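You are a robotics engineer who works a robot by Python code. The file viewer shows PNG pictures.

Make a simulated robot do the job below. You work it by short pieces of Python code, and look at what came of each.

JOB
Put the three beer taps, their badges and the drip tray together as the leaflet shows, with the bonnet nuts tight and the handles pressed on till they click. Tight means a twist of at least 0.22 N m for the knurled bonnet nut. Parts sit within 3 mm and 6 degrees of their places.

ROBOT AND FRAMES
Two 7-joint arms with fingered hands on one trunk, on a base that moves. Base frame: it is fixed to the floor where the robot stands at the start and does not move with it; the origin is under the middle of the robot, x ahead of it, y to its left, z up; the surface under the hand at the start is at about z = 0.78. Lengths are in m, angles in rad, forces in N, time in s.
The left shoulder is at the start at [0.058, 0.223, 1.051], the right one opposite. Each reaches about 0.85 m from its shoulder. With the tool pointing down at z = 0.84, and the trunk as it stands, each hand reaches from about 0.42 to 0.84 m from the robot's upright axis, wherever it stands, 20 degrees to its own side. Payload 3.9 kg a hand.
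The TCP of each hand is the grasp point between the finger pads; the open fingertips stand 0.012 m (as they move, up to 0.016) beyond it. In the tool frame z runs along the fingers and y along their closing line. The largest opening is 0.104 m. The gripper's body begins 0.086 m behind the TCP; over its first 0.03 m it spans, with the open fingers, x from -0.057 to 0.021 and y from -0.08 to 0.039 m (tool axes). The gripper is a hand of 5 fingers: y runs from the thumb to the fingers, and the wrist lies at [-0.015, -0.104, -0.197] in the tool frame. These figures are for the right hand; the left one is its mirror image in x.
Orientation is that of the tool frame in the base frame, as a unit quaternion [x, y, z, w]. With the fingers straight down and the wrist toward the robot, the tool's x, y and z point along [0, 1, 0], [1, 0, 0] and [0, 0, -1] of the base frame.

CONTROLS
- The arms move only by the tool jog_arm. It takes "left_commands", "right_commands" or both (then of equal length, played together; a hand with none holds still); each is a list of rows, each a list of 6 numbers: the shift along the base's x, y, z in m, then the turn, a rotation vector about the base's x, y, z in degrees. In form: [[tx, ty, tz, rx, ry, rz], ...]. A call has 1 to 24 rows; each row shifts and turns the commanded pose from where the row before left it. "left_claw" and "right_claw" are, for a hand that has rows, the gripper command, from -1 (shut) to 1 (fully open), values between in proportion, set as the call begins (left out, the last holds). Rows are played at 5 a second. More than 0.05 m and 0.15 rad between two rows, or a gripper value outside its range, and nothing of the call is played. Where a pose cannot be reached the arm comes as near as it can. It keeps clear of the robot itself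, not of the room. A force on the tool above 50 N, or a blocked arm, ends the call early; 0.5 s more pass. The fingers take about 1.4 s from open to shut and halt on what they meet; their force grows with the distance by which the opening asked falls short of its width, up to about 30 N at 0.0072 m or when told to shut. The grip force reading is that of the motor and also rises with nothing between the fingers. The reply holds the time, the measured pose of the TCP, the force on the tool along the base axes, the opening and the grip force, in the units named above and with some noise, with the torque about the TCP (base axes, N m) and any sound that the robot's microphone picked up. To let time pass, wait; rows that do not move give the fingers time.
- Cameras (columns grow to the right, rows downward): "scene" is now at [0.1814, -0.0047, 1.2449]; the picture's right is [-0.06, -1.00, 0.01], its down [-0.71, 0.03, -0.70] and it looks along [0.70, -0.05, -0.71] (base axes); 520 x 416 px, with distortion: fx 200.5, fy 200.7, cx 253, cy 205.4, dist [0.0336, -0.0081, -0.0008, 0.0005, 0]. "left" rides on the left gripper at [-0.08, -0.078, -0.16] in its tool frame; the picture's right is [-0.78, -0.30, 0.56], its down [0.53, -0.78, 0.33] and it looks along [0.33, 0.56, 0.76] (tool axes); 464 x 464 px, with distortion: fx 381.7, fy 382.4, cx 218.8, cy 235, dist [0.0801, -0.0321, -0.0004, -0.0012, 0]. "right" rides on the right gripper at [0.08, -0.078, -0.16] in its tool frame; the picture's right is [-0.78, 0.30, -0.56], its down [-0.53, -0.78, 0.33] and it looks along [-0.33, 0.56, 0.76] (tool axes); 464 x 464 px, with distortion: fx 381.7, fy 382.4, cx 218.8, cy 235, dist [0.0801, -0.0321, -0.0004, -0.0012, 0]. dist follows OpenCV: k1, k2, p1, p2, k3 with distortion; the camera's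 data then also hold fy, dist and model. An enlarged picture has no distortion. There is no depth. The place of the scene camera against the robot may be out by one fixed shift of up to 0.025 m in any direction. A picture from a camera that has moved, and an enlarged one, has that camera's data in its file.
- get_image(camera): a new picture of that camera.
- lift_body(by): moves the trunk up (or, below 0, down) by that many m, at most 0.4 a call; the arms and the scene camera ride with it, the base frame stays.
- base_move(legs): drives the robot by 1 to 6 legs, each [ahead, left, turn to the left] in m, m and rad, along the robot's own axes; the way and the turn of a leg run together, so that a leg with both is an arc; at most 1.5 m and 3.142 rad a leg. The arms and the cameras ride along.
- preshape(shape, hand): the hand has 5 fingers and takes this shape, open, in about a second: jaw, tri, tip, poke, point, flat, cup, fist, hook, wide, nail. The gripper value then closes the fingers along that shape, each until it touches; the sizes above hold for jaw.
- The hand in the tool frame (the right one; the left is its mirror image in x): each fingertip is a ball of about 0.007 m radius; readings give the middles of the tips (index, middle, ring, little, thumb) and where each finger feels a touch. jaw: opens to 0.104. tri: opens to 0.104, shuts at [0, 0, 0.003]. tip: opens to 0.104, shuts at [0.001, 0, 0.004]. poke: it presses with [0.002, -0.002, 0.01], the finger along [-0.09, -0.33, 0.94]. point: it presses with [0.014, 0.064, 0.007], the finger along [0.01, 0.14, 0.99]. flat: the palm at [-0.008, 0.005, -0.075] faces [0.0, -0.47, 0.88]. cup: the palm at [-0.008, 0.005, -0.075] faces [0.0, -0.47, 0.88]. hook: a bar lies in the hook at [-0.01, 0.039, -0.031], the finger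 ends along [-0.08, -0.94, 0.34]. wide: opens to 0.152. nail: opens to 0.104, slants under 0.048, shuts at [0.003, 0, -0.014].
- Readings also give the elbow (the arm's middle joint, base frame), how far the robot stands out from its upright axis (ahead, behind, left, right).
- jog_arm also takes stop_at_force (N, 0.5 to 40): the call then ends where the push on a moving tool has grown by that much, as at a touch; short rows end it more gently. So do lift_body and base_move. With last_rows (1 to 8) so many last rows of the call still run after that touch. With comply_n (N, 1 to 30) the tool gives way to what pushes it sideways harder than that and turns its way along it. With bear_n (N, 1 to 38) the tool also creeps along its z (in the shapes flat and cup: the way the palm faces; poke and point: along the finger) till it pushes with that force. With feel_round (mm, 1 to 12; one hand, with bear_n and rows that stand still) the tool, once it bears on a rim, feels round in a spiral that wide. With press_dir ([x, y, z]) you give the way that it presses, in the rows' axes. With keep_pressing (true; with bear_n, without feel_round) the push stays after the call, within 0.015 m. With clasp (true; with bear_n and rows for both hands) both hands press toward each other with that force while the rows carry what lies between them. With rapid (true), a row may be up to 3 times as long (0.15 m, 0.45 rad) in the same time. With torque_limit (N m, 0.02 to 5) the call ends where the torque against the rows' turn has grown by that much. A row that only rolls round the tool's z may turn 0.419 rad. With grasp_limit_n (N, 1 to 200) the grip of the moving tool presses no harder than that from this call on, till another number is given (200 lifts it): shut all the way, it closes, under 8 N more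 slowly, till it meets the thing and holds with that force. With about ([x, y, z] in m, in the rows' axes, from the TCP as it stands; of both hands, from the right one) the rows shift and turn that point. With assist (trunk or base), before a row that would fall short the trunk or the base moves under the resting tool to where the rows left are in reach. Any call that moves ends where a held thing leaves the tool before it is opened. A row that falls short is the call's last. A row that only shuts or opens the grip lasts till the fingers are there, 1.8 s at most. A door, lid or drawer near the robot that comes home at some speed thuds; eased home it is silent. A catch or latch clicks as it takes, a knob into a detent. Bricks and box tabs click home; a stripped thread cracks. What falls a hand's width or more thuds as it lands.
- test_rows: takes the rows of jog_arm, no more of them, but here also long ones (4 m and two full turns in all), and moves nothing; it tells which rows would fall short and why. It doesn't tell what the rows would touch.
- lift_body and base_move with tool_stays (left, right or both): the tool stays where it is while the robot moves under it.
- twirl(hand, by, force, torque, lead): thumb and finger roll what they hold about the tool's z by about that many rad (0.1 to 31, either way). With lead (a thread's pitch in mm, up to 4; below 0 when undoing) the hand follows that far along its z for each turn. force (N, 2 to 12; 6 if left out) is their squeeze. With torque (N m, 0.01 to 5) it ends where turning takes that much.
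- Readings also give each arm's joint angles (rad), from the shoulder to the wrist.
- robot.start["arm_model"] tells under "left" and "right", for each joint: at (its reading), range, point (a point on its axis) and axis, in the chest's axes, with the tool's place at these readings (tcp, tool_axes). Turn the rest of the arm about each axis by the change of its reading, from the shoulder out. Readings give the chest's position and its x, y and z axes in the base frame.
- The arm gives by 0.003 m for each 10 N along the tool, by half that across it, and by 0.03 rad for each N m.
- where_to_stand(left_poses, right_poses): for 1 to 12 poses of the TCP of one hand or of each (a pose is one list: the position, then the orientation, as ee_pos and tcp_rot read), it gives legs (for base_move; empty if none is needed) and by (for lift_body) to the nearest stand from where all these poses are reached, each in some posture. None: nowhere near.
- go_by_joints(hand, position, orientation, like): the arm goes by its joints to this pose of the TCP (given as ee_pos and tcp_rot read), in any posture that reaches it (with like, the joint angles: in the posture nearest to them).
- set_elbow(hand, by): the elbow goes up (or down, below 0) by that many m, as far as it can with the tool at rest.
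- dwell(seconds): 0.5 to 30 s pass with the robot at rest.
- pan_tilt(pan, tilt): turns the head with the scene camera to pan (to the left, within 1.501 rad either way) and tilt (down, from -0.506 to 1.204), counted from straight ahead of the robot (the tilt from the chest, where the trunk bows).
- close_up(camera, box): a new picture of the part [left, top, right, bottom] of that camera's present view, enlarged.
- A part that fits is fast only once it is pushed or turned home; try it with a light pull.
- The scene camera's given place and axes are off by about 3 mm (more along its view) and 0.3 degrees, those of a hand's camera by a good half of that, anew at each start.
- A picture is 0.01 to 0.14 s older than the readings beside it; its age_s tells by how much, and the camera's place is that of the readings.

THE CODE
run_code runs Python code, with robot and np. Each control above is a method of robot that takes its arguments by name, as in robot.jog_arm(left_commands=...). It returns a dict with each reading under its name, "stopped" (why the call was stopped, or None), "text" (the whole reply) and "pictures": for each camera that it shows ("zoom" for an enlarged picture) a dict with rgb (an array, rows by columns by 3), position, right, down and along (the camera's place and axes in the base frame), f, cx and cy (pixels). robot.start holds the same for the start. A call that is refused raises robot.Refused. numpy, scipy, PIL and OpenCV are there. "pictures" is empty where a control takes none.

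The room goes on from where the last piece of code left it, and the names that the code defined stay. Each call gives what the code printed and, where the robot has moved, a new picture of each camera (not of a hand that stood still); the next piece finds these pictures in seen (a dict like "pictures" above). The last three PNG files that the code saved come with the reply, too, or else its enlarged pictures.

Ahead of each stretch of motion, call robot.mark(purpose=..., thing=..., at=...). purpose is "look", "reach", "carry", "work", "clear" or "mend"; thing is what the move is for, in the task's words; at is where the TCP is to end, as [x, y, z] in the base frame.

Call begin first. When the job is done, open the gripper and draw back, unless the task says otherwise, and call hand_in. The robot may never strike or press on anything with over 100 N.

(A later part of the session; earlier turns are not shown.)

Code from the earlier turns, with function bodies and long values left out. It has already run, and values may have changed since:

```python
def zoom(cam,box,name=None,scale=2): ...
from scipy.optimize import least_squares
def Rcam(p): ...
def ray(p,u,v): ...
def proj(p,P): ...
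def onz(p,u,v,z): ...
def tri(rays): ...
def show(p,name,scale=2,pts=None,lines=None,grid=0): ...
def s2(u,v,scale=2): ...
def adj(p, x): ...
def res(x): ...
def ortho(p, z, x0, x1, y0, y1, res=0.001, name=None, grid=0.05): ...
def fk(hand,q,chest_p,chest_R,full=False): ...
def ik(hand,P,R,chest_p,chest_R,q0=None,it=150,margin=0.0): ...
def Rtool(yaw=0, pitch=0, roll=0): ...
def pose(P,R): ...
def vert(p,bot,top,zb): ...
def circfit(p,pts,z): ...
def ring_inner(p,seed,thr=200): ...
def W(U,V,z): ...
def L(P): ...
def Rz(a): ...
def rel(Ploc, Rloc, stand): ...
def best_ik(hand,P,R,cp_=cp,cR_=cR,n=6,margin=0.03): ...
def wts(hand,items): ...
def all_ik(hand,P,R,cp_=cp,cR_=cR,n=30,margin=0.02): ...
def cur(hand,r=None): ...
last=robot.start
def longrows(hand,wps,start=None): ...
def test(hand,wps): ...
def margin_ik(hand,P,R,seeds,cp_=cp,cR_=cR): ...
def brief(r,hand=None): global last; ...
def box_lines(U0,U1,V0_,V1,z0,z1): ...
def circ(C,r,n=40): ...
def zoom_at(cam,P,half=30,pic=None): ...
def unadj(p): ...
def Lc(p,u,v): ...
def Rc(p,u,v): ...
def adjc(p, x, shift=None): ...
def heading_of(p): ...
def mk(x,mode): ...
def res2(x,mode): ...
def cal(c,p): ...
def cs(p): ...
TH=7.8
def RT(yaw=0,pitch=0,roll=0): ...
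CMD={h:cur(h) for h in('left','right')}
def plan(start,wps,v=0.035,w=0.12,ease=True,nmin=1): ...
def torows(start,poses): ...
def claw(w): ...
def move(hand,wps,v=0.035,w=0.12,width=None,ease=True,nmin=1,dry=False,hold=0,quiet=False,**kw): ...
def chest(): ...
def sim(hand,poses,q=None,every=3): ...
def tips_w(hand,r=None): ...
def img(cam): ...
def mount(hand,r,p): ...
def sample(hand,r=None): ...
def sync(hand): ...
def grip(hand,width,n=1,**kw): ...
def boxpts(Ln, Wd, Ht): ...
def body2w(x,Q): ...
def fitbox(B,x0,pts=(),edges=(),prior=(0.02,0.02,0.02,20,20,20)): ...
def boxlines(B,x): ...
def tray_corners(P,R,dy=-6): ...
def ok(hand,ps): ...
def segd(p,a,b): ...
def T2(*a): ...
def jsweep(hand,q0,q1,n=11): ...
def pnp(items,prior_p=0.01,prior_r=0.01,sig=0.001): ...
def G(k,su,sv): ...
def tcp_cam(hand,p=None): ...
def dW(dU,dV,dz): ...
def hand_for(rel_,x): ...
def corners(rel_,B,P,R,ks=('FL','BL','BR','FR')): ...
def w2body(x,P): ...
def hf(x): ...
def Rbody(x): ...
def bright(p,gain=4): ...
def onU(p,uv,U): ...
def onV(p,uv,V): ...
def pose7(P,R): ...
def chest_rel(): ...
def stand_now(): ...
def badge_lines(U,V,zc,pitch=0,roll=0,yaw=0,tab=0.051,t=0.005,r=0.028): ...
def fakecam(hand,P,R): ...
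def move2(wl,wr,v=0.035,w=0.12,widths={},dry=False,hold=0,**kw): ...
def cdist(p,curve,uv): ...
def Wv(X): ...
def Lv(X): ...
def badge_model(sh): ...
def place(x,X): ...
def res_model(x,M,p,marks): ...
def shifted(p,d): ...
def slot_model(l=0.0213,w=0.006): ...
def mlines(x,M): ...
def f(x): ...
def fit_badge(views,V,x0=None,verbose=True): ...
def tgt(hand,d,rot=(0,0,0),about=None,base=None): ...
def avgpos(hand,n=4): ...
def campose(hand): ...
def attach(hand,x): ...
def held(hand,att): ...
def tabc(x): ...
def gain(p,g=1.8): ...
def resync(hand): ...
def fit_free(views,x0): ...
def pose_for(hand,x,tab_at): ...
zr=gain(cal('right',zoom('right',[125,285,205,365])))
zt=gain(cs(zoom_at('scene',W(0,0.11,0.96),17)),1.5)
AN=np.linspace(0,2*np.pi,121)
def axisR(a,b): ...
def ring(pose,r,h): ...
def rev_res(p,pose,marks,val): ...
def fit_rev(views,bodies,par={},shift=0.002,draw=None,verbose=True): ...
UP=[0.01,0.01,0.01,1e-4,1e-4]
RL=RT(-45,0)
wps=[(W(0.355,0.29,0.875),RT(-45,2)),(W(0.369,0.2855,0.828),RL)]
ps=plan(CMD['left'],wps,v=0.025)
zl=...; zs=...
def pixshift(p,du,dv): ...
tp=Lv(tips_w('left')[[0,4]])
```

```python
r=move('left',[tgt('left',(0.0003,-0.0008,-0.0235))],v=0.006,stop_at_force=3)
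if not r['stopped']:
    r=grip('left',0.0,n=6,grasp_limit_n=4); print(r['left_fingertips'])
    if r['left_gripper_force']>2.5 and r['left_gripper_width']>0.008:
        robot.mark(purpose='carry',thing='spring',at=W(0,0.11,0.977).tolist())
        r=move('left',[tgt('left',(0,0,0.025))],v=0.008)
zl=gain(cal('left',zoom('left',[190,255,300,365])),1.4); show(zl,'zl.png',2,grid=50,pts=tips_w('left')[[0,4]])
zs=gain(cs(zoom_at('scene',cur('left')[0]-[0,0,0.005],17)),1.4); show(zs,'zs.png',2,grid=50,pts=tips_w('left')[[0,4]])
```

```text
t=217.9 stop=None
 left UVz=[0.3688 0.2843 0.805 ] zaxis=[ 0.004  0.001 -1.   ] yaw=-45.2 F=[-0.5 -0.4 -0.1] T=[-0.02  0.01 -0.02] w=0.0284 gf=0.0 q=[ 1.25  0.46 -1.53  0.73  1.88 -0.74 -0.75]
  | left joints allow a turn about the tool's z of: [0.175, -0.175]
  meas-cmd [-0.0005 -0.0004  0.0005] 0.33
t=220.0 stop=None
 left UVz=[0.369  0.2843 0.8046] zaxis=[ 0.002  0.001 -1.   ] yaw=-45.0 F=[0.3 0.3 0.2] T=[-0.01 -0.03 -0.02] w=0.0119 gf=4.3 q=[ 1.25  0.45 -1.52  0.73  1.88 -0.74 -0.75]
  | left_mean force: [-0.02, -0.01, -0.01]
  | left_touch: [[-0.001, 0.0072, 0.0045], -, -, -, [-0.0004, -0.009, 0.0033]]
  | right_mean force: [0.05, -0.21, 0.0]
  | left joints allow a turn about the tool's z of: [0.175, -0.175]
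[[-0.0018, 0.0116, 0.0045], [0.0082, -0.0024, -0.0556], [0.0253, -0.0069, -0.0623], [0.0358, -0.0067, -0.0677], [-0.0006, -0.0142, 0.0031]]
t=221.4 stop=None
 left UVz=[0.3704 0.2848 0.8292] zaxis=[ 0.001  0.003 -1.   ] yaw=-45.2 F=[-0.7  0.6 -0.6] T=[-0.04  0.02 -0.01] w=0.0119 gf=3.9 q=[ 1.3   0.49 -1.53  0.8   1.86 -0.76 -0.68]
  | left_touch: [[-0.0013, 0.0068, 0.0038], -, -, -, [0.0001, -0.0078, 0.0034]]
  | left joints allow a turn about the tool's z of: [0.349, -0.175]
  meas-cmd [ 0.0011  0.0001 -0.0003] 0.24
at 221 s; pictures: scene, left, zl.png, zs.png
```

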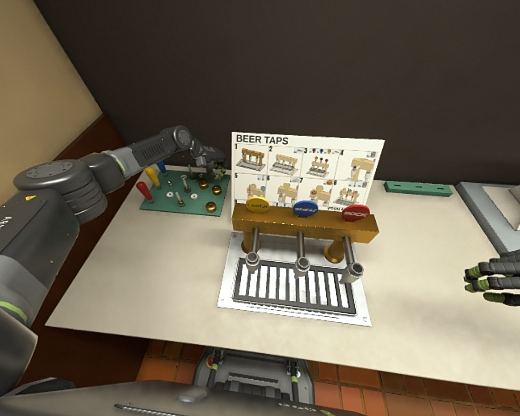

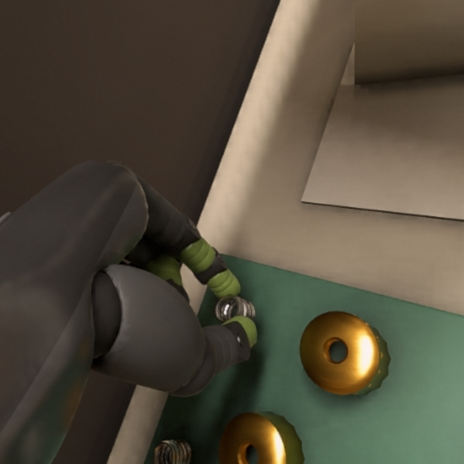

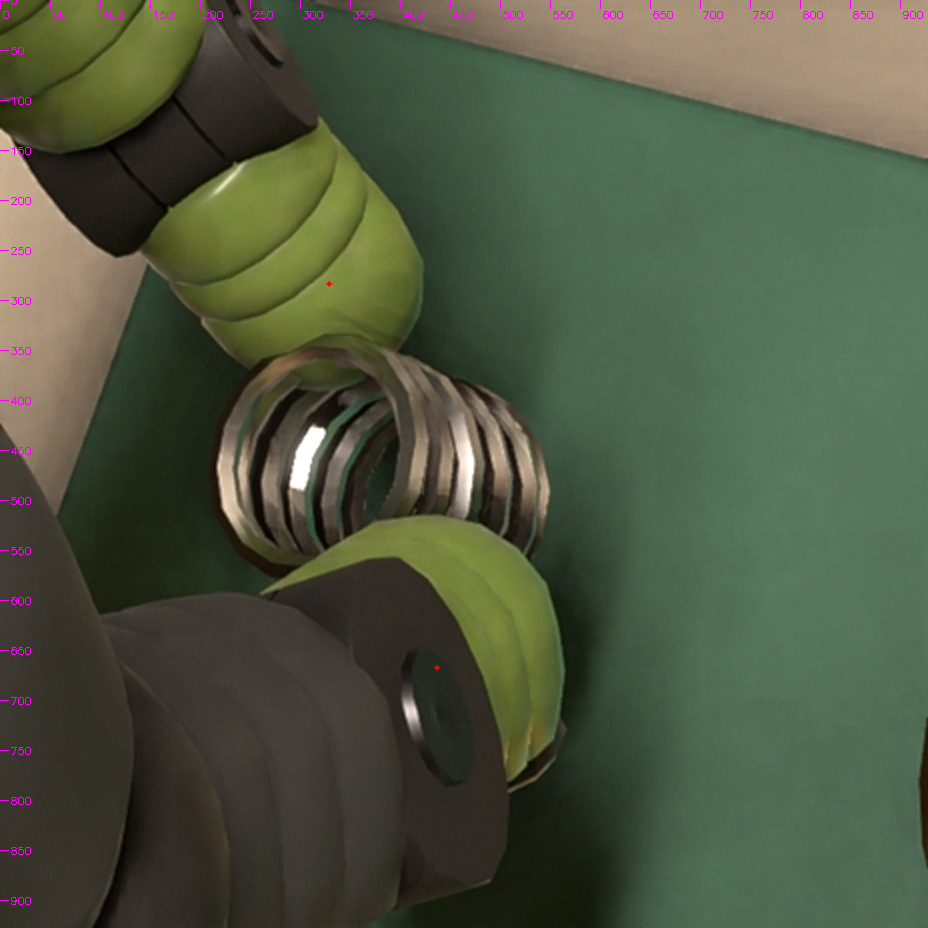

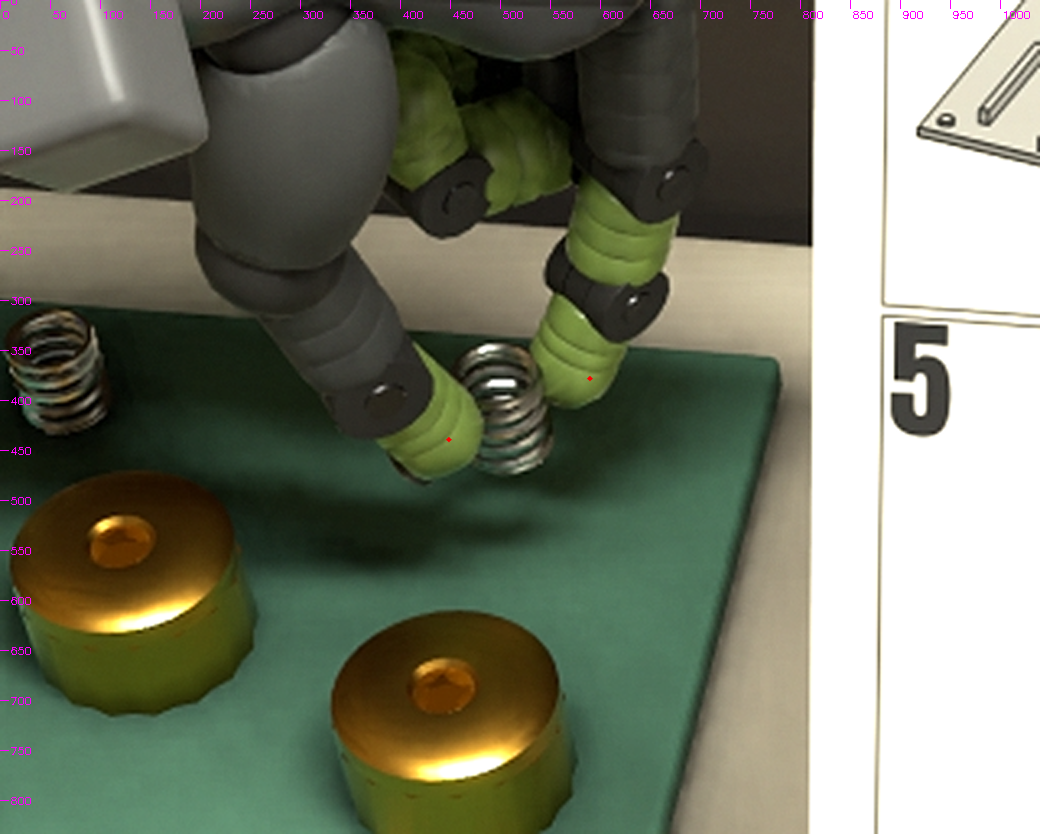

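```python
def elbmax(hand,ps):
    q=np.array(last[hand+'_joint angles']); m=-9; worst=0
    for P,R in ps:
        q,e=ik(hand,P,R,*chest(),q,40,0.0); pts=Lv(fk(hand,q,*chest(),True)[2]); m=max(m,pts[3][1])
        sh,wr_,el=pts[1],pts[5],pts[3]; a=(wr_-sh)/np.linalg.norm(wr_-sh); c=sh+a*((el-sh)@a)
        worst=max(worst,c[1]+np.linalg.norm(el-c)*np.sqrt(1-a[1]**2))
    print('elbow V max %.3f (worst posture %.3f)'%(m,worst)); return worst
TAP={'L':np.array([-0.0006,0.111,0.968]),'M':np.array([-0.0006,0.0012,0.968]),'R':np.array([-0.0004,-0.1086,0.968])}
RTAP=RT(-70,0)
wps=[(W(0.345,0.29,0.89),RL),(W(0.25,0.28,0.985),RT(-48,0)),(W(0.13,0.215,1.03),RT(-55,0)),(W(0.035,0.135,1.025),RT(-66,0)),(W(0.0,0.112,1.005),RTAP),(W(-0.0003,0.1105,0.991),RTAP)]
ps=plan(CMD['left'],wps,v=0.035); print(len(ps),ok('left',ps)); sim('left',ps); elbmax('left',ps)
```

```text
17 True
0 0.0 [ 1.32  0.53 -1.55  0.87  1.84 -0.77 -0.63] tcp [0.365 0.286 0.845] elb [0.019 0.453 1.116] wr [0.302 0.371 1.042]
3 0.0001 [ 1.48  0.75 -1.61  1.29  1.74 -0.82 -0.36] tcp [0.317 0.29  0.928] elb [-0.011  0.513  1.166] wr [0.256 0.376 1.125]
6 0.0 [ 1.62  0.94 -1.62  1.69  1.66 -0.89 -0.12] tcp [0.238 0.277 0.992] elb [-0.053  0.558  1.199] wr [0.181 0.365 1.189]
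9 0.0001 [ 1.72  1.   -1.61  2.03  1.59 -0.95  0.11] tcp [0.151 0.229 1.028] elb [-0.072  0.571  1.217] wr [0.101 0.322 1.225]
12 0.0001 [ 1.74  0.92 -1.61  2.27  1.48 -0.95  0.33] tcp [0.07  0.164 1.028] elb [-0.051  0.554  1.224] wr [0.034 0.264 1.225]
15 0.0001 [ 1.69  0.76 -1.65  2.43  1.29 -0.94  0.56] tcp [-0.     0.112  1.004] elb [-0.014  0.517  1.218] wr [-0.022  0.215  1.201]
16 0.0 [ 1.66  0.76 -1.67  2.43  1.23 -0.93  0.57] tcp [-0.     0.11   0.991] elb [-0.012  0.516  1.21 ] wr [-0.022  0.214  1.188]
elbow V max 0.571 (worst posture 0.571)
at 221 s; pictures: scene
```

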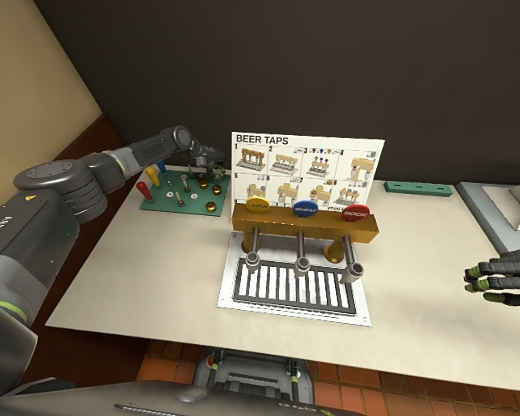

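```python
r=move('left',wps,v=0.035,hold=1); print(L(r['left_elbow']),r['left_fingertips'])
def look_tap(k,dz=0.008,hl=55,hs=17,hr=39,g=1.4,dl=None):
    global zl,zs,zr
    T=TAP[k]
    zl=gain(cal('left',zoom_at('left',W(T[0],T[1],T[2]+(dz if dl is None else dl)),hl)),g); show(zl,'zl.png',2,grid=50)
    zs=gain(cs(zoom_at('scene',W(T[0],T[1],T[2]+dz),hs)),g); show(zs,'zs.png',2,grid=50)
    zr=gain(cal('right',zoom_at('right',W(T[0],T[1],T[2]+dz),hr)),g); show(zr,'zr.png',2,grid=50)
look_tap('L')
```

```text
t=225.6 stop=None
 left UVz=[-0.0011  0.1102  0.9903] zaxis=[ 0.002 -0.004 -1.   ] yaw=-70.0 F=[0.4 0.8 0.2] T=[ 0.02 -0.02 -0.01] w=0.0094 gf=3.6 q=[ 1.65  0.76 -1.66  2.43  1.23 -0.94  0.57]
  | left_touch: [[-0.0011, 0.008, 0.0041], -, -, -, [-0.0013, -0.0071, 0.003]]
  | left joints allow a turn about the tool's z of: [3.665, -0.349]
  meas-cmd [-0.0008 -0.0003 -0.0007] 0.26
[-0.0085  0.5191  1.2035] [[-0.0018, 0.0116, 0.0045], [0.0082, -0.0024, -0.0556], [0.0242, -0.006, -0.0619], [0.0372, -0.007, -0.068], [-0.0013, -0.0127, 0.0033]]
at 226 s; pictures: scene, left, zl.png, zs.png, zr.png
```

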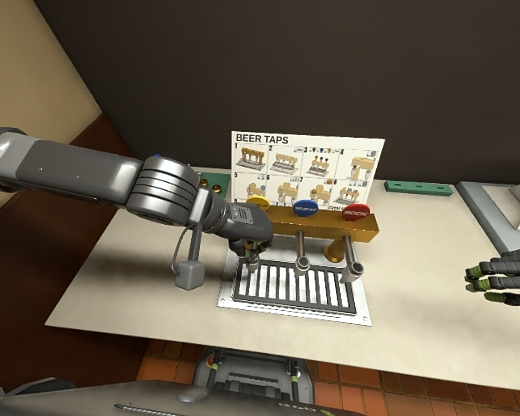

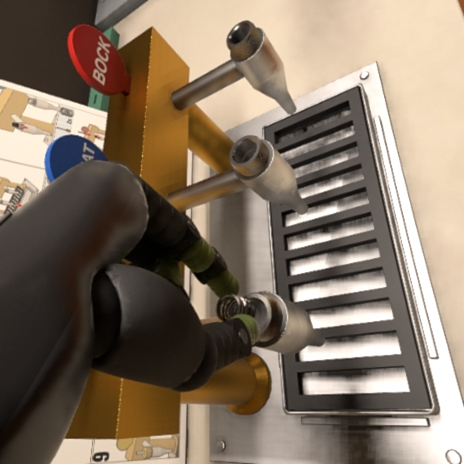

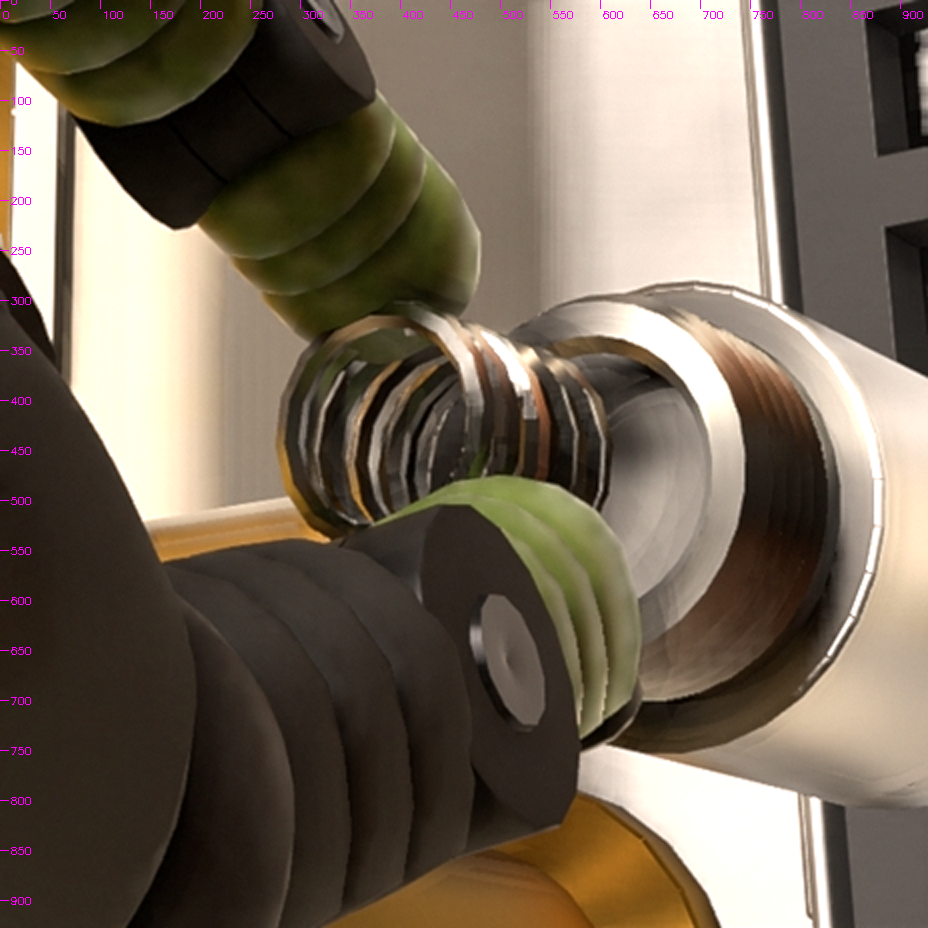

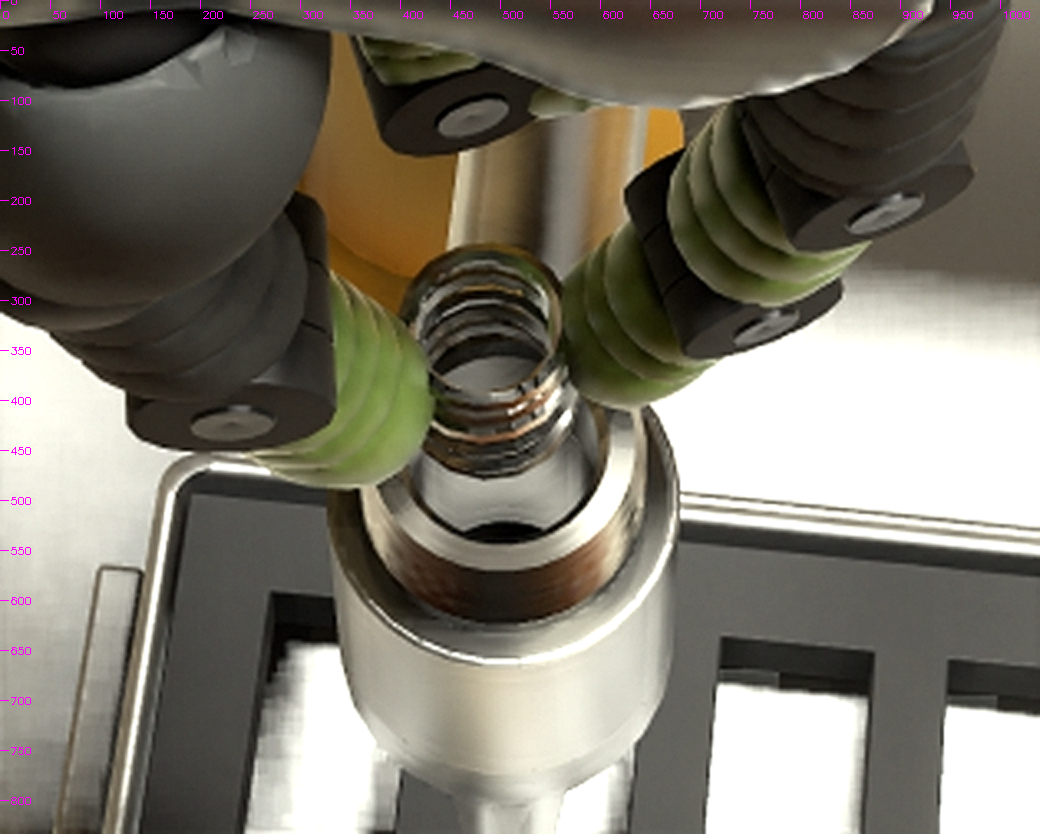

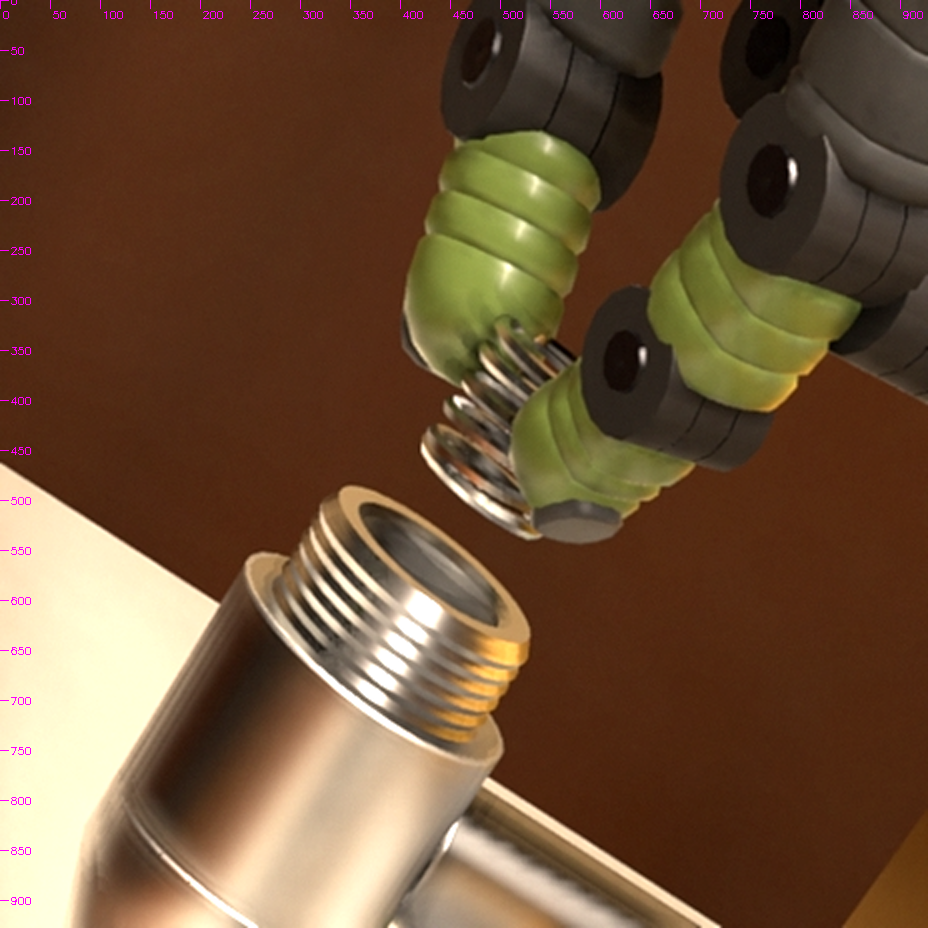

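```python
TP={'ro':0.0118,'rc':0.0094,'rs':0.0158,'hs':-0.0118}
def tapm(top=(),ch=(),sh=()):
    m=[]
    if top: m.append(('c',TP['ro'],0,list(top)))
    if ch: m.append(('c',TP['rc'],0,list(ch)))
    if sh: m.append(('c',TP['rs'],TP['hs'],list(sh)))
    return m
def sprm(top=(),bot=()):
    m=[]
    if top: m.append(('c',0.0074,0.0153,list(top)))
    if bot: m.append(('c',0.0074,0.0007,list(bot)))
    return m
FREE=[0.01,0.01,0.01,0.1,0.1]
def tapb(k): return (list(TAP[k])+[0,0],[0.003,0.003,0.003,1e-4,1e-4])
V_=[(zl,{'s':sprm([(277,445),(295,375),(345,322),(330,535),(290,490)],[(611,445),(595,385),(565,358),(603,500)]),'t':tapm([(745,460),(720,370),(660,315),(600,298),(530,320),(715,570),(645,645)],[(711,460),(690,385),(640,346),(580,336),(680,560),(640,597)],[(885,490),(850,370),(760,297),(700,283),(850,640),(750,735),(670,752)])}),
    (zs,{'s':sprm([(400,320),(430,262),(485,243),(540,262),(564,320),(490,395)],[(490,478),(440,460),(555,440)]),'t':tapm([(420,540),(503,571),(590,535),(635,450)],[(420,495),(503,545),(585,500),(609,440)],[(327,500),(503,666),(680,495)])}),
    (zr,{'s':sprm([(497,318)],[(421,447),(440,480),(490,520),(530,538),(435,425)]),'t':tapm([(350,486),(430,522),(490,570),(530,635)],[(365,505),(497,625),(440,545),(420,590)],[(245,568),(262,552),(503,748),(480,765),(340,690)])})]
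B,Pv,S=fit_rev(V_,{'s':([0,0.11,0.976,0,0],FREE),'t':tapb('L')},draw=[0,1,2])
d=B['s'][:3]-B['t'][:3]; print('offset mm',d*1000)
```

```text
s [-0.0034  0.1103  0.9756] lean deg [1.2 0.5]
t [-0.0032  0.1093  0.9669] lean deg [ 0. -0.]
{} shifts [-0.0043 -0.0032  0.0011 -0.0028  0.0056  0.0004] rms 3.49
offset mm [-0.1665  0.9314  8.6792]
at 226 s; pictures: f0.png, f1.png, f2.png
```

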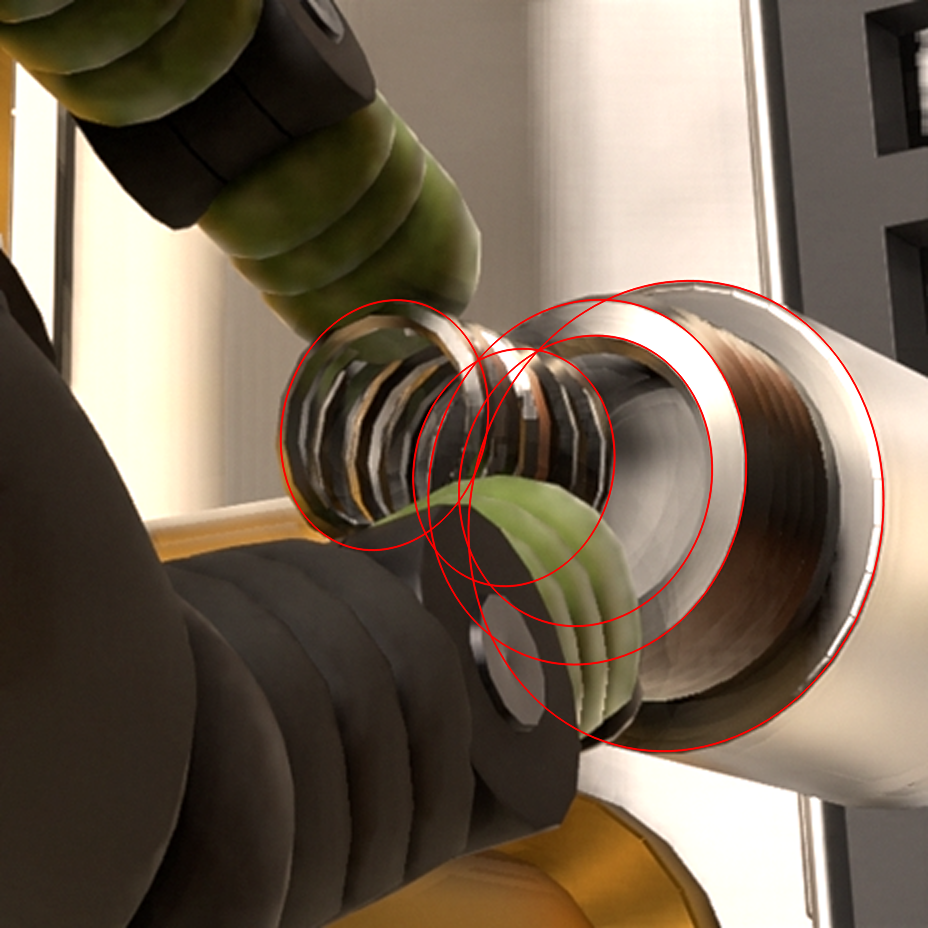

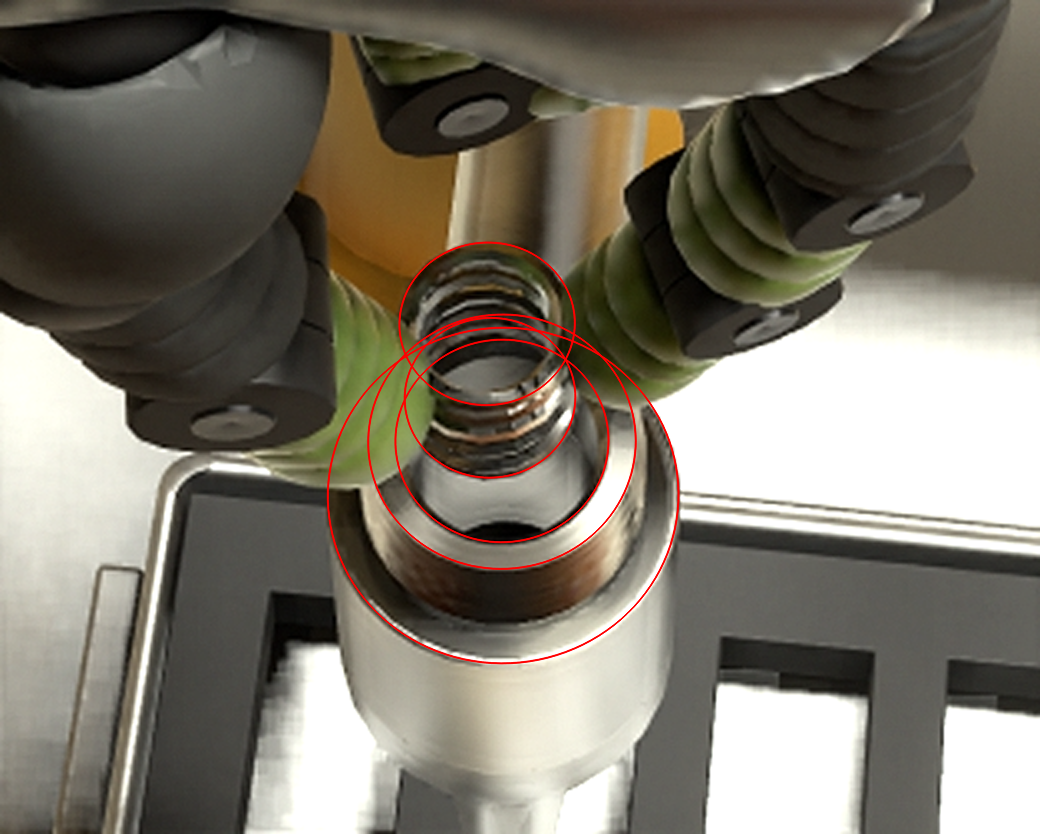

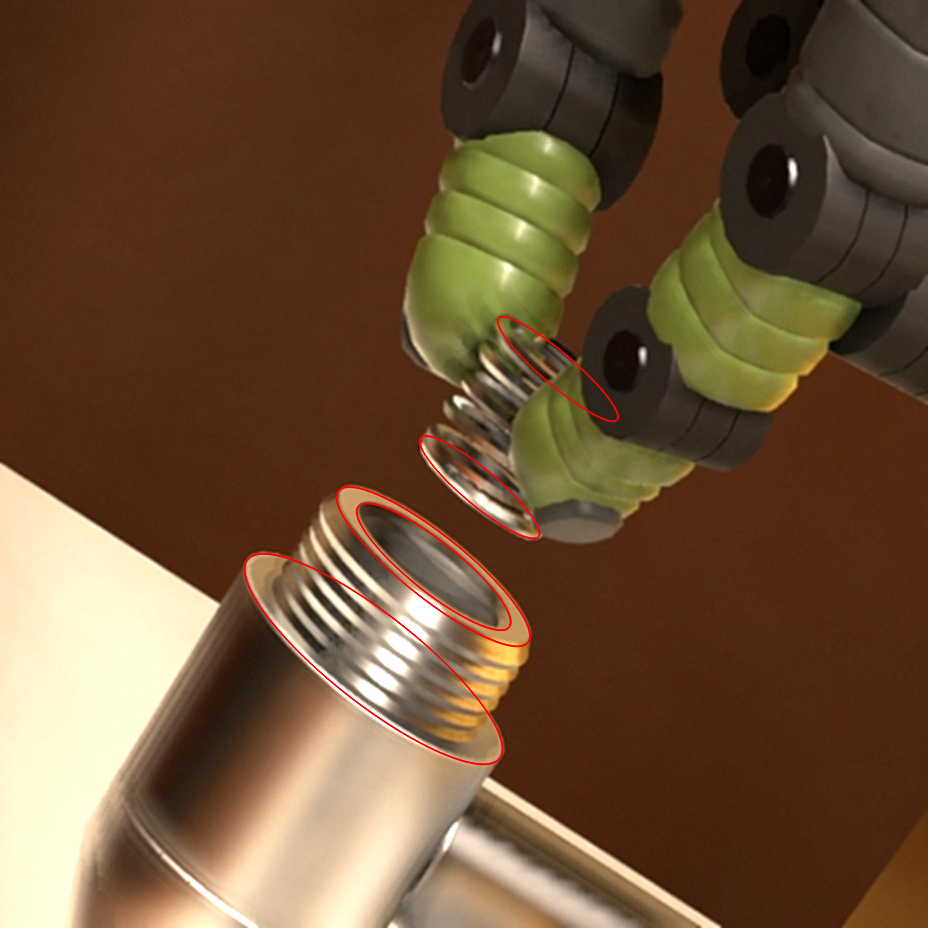

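```python
r=move('left',[tgt('left',(-d[0],-d[1],-0.006)),tgt('left',(-d[0],-d[1],-0.0128))],v=0.003,stop_at_force=2.5)
zr=gain(cal('right',zoom_at('right',W(0,0.111,0.972),39)),1.4); show(zr,'zr.png',2,grid=50)
zs=gain(cs(zoom_at('scene',W(0,0.111,0.972),17)),1.4); show(zs,'zs.png',2,grid=50)
```

```text
t=227.1 stop=None
 left UVz=[-0.0012  0.1093  0.9784] zaxis=[ 0.    -0.004 -1.   ] yaw=-70.0 F=[ 0.5 -0.1 -0.4] T=[ 0.01  0.02 -0.01] w=0.0104 gf=4.1 q=[ 1.62  0.75 -1.67  2.43  1.18 -0.93  0.57]
  | left_touch: [[-0.0001, 0.007, 0.0037], -, -, -, [-0.001, -0.0068, 0.003]]
  | left joints allow a turn about the tool's z of: [3.665, -0.349]
  meas-cmd [-0.001  -0.0003  0.0002] 0.23
at 227 s; pictures: scene, left, zr.png, zs.png
```

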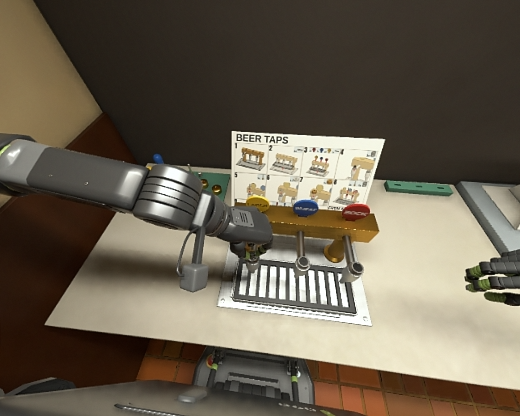

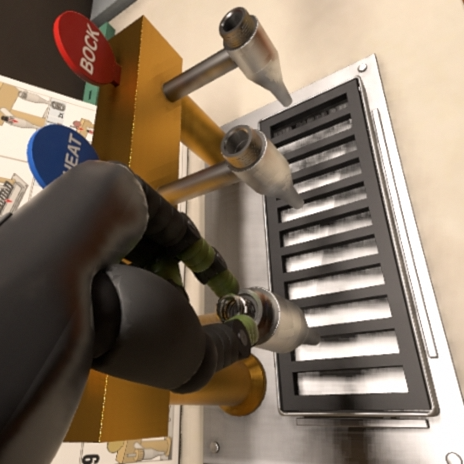

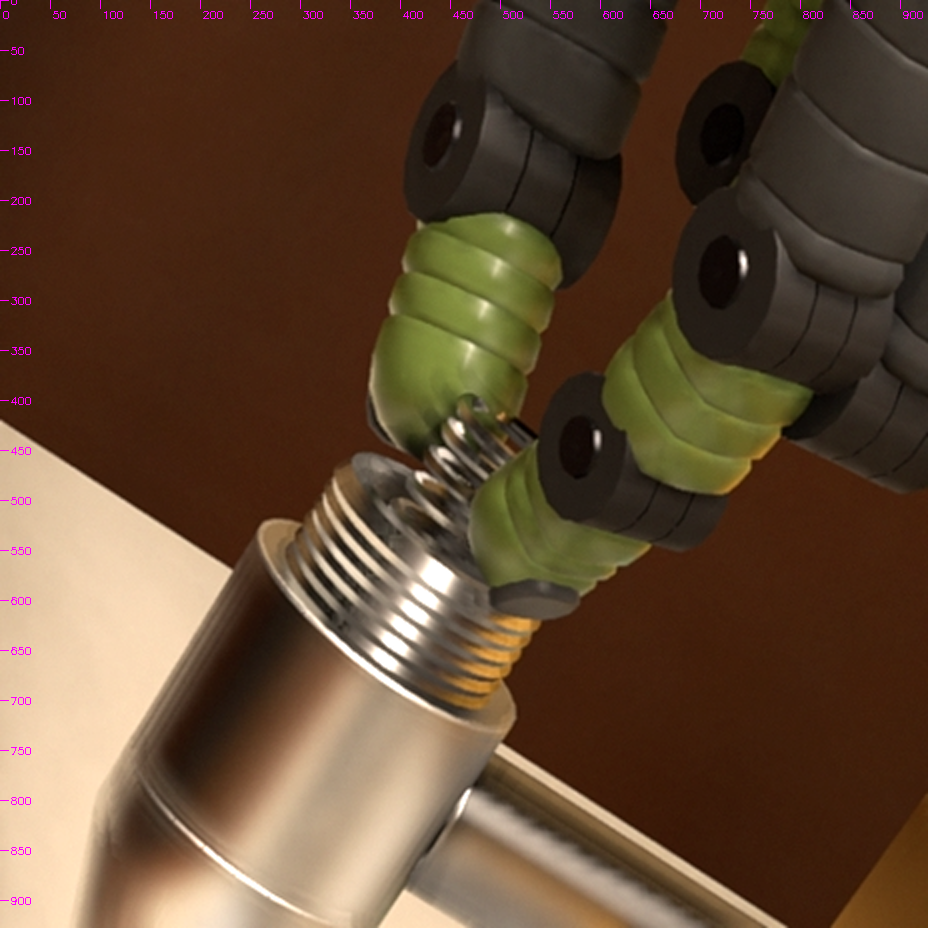

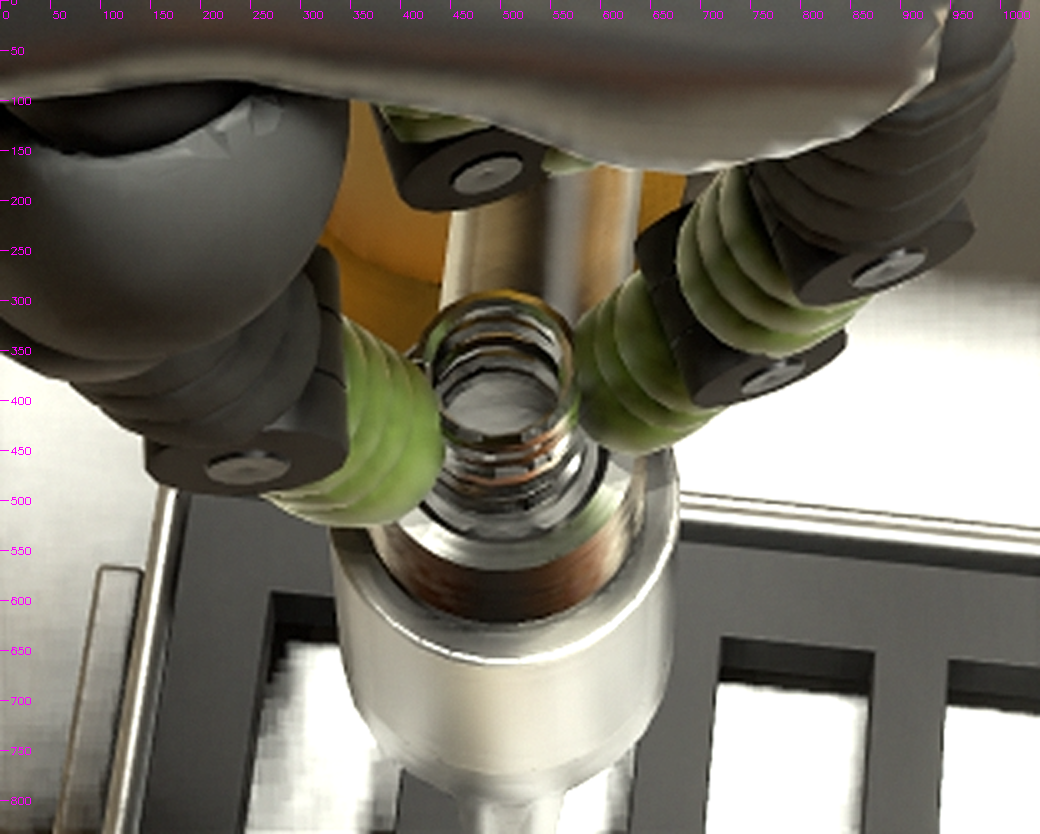

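```python
robot.mark(purpose='clear',thing='spring',at=W(0.0,0.112,1.0).tolist())
r=move('left',[tgt('left',(0,0,-0.0005))],ease=False,hold=2,width=0.022)
zs=gain(cs(zoom_at('scene',W(0,0.111,0.965),17)),1.4); show(zs,'zs.png',2,grid=50)
zl=gain(cal('left',zoom_at('left',W(-0.003,0.109,0.967),55)),1.4); show(zl,'zl.png',2,grid=50)
```

```text
t=229.0 stop=None
 left UVz=[-0.0017  0.1102  0.9765] zaxis=[ 0.002 -0.004 -1.   ] yaw=-70.0 F=[-0.1 -0.3 -0.1] T=[ 0.02 -0.02 -0.02] w=0.0207 gf=0.0 q=[ 1.63  0.75 -1.68  2.43  1.18 -0.92  0.58]
  | left_mean force: [0.12, 0.05, -0.11]
  | right_mean force: [-0.1, -0.22, 0.17]
  | left joints allow a turn about the tool's z of: [3.665, -0.349]
  meas-cmd [-0.0016  0.0006 -0.0012] 0.26
at 229 s; pictures: scene, left, zs.png, zl.png
```

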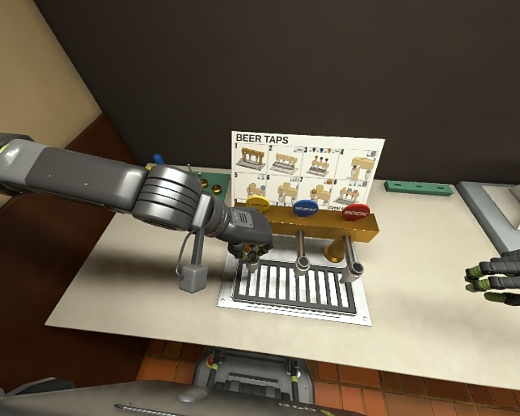

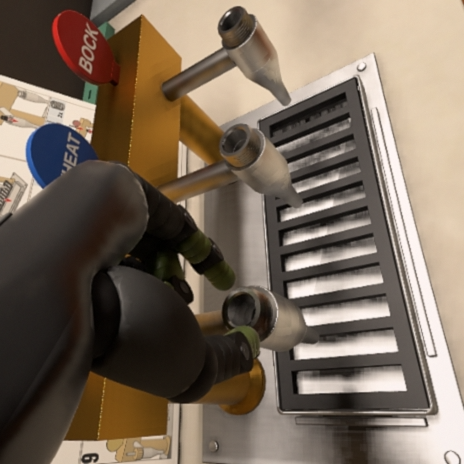

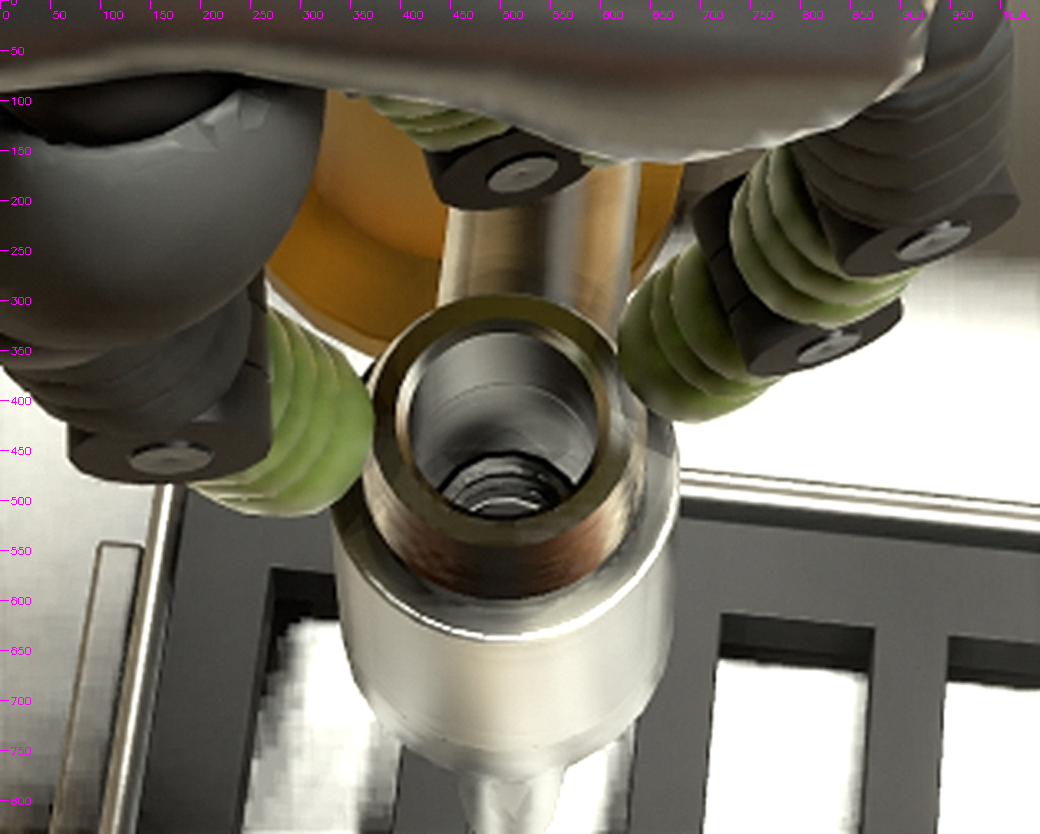

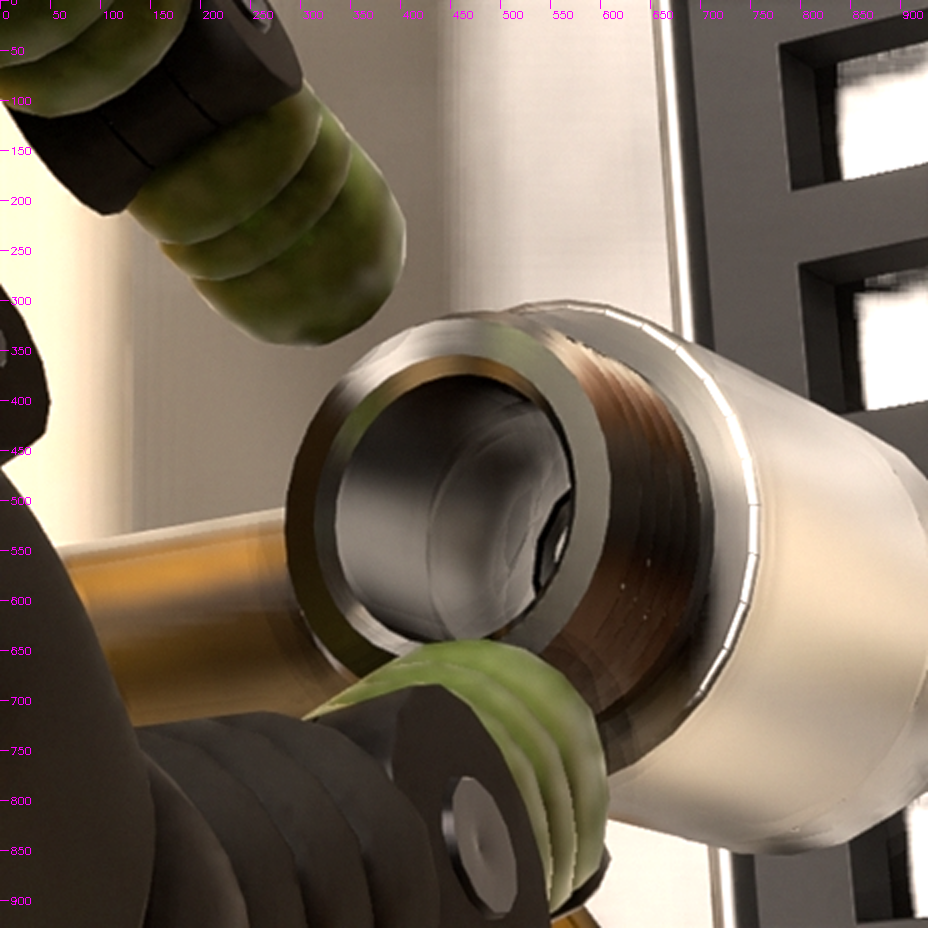

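```python
RL=RT(-20,0)
wps=[(W(0.0,0.112,1.003),RTAP),(W(0.04,0.142,1.028),RT(-65,0)),(W(0.14,0.225,1.035),RT(-52,0)),(W(0.27,0.325,0.98),RT(-35,0)),(W(0.37,0.394,0.915),RT(-22,0)),(W(0.3865,0.4040,0.881),RL)]
ps=plan(CMD['left'],wps,v=0.04); print(len(ps))
def look_mat(P,hl=55,hs=17,g=1.4):
    global zl,zs
    tp=tips_w('left')[[0,4]]
    zl=gain(cal('left',zoom_at('left',W(*P),hl)),g); show(zl,'zl.png',2,grid=50,pts=tp)
    zs=gain(cs(zoom_at('scene',W(*P),hs)),g); show(zs,'zs.png',2,grid=50,pts=tp)
if elbmax('left',ps)<0.605 and ok('left',ps):
    robot.mark(purpose='reach',thing='stem',at=W(0.3865,0.404,0.853).tolist())
    r=move('left',wps,v=0.04,hold=1); print(L(r['left_elbow']),r['left_fingertips'])
    look_mat((0.386,0.4035,0.845),hl=70,hs=19)
```

```text
16
elbow V max 0.574 (worst posture 0.574)
t=233.5 stop=None
 left UVz=[0.3862 0.4033 0.8814] zaxis=[ 0.006  0.001 -1.   ] yaw=-20.3 F=[0.4 0.5 0.1] T=[-0.   -0.03  0.  ] w=0.0207 gf=0.0 q=[ 1.39  0.68 -1.6   0.88  1.68 -0.71 -0.22]
  | left joints allow a turn about the tool's z of: [0.349, -1.745]
  meas-cmd [-0.0003 -0.0007  0.0004] 0.47
[0.0014 0.4973 1.1443] [[0.0, 0.0177, 0.0035], [0.0085, -0.0037, -0.047], [0.0252, -0.0065, -0.056], [0.0357, -0.0081, -0.062], [0.0, -0.0193, 0.0024]]
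at 233 s; pictures: scene, left, zl.png, zs.png
```

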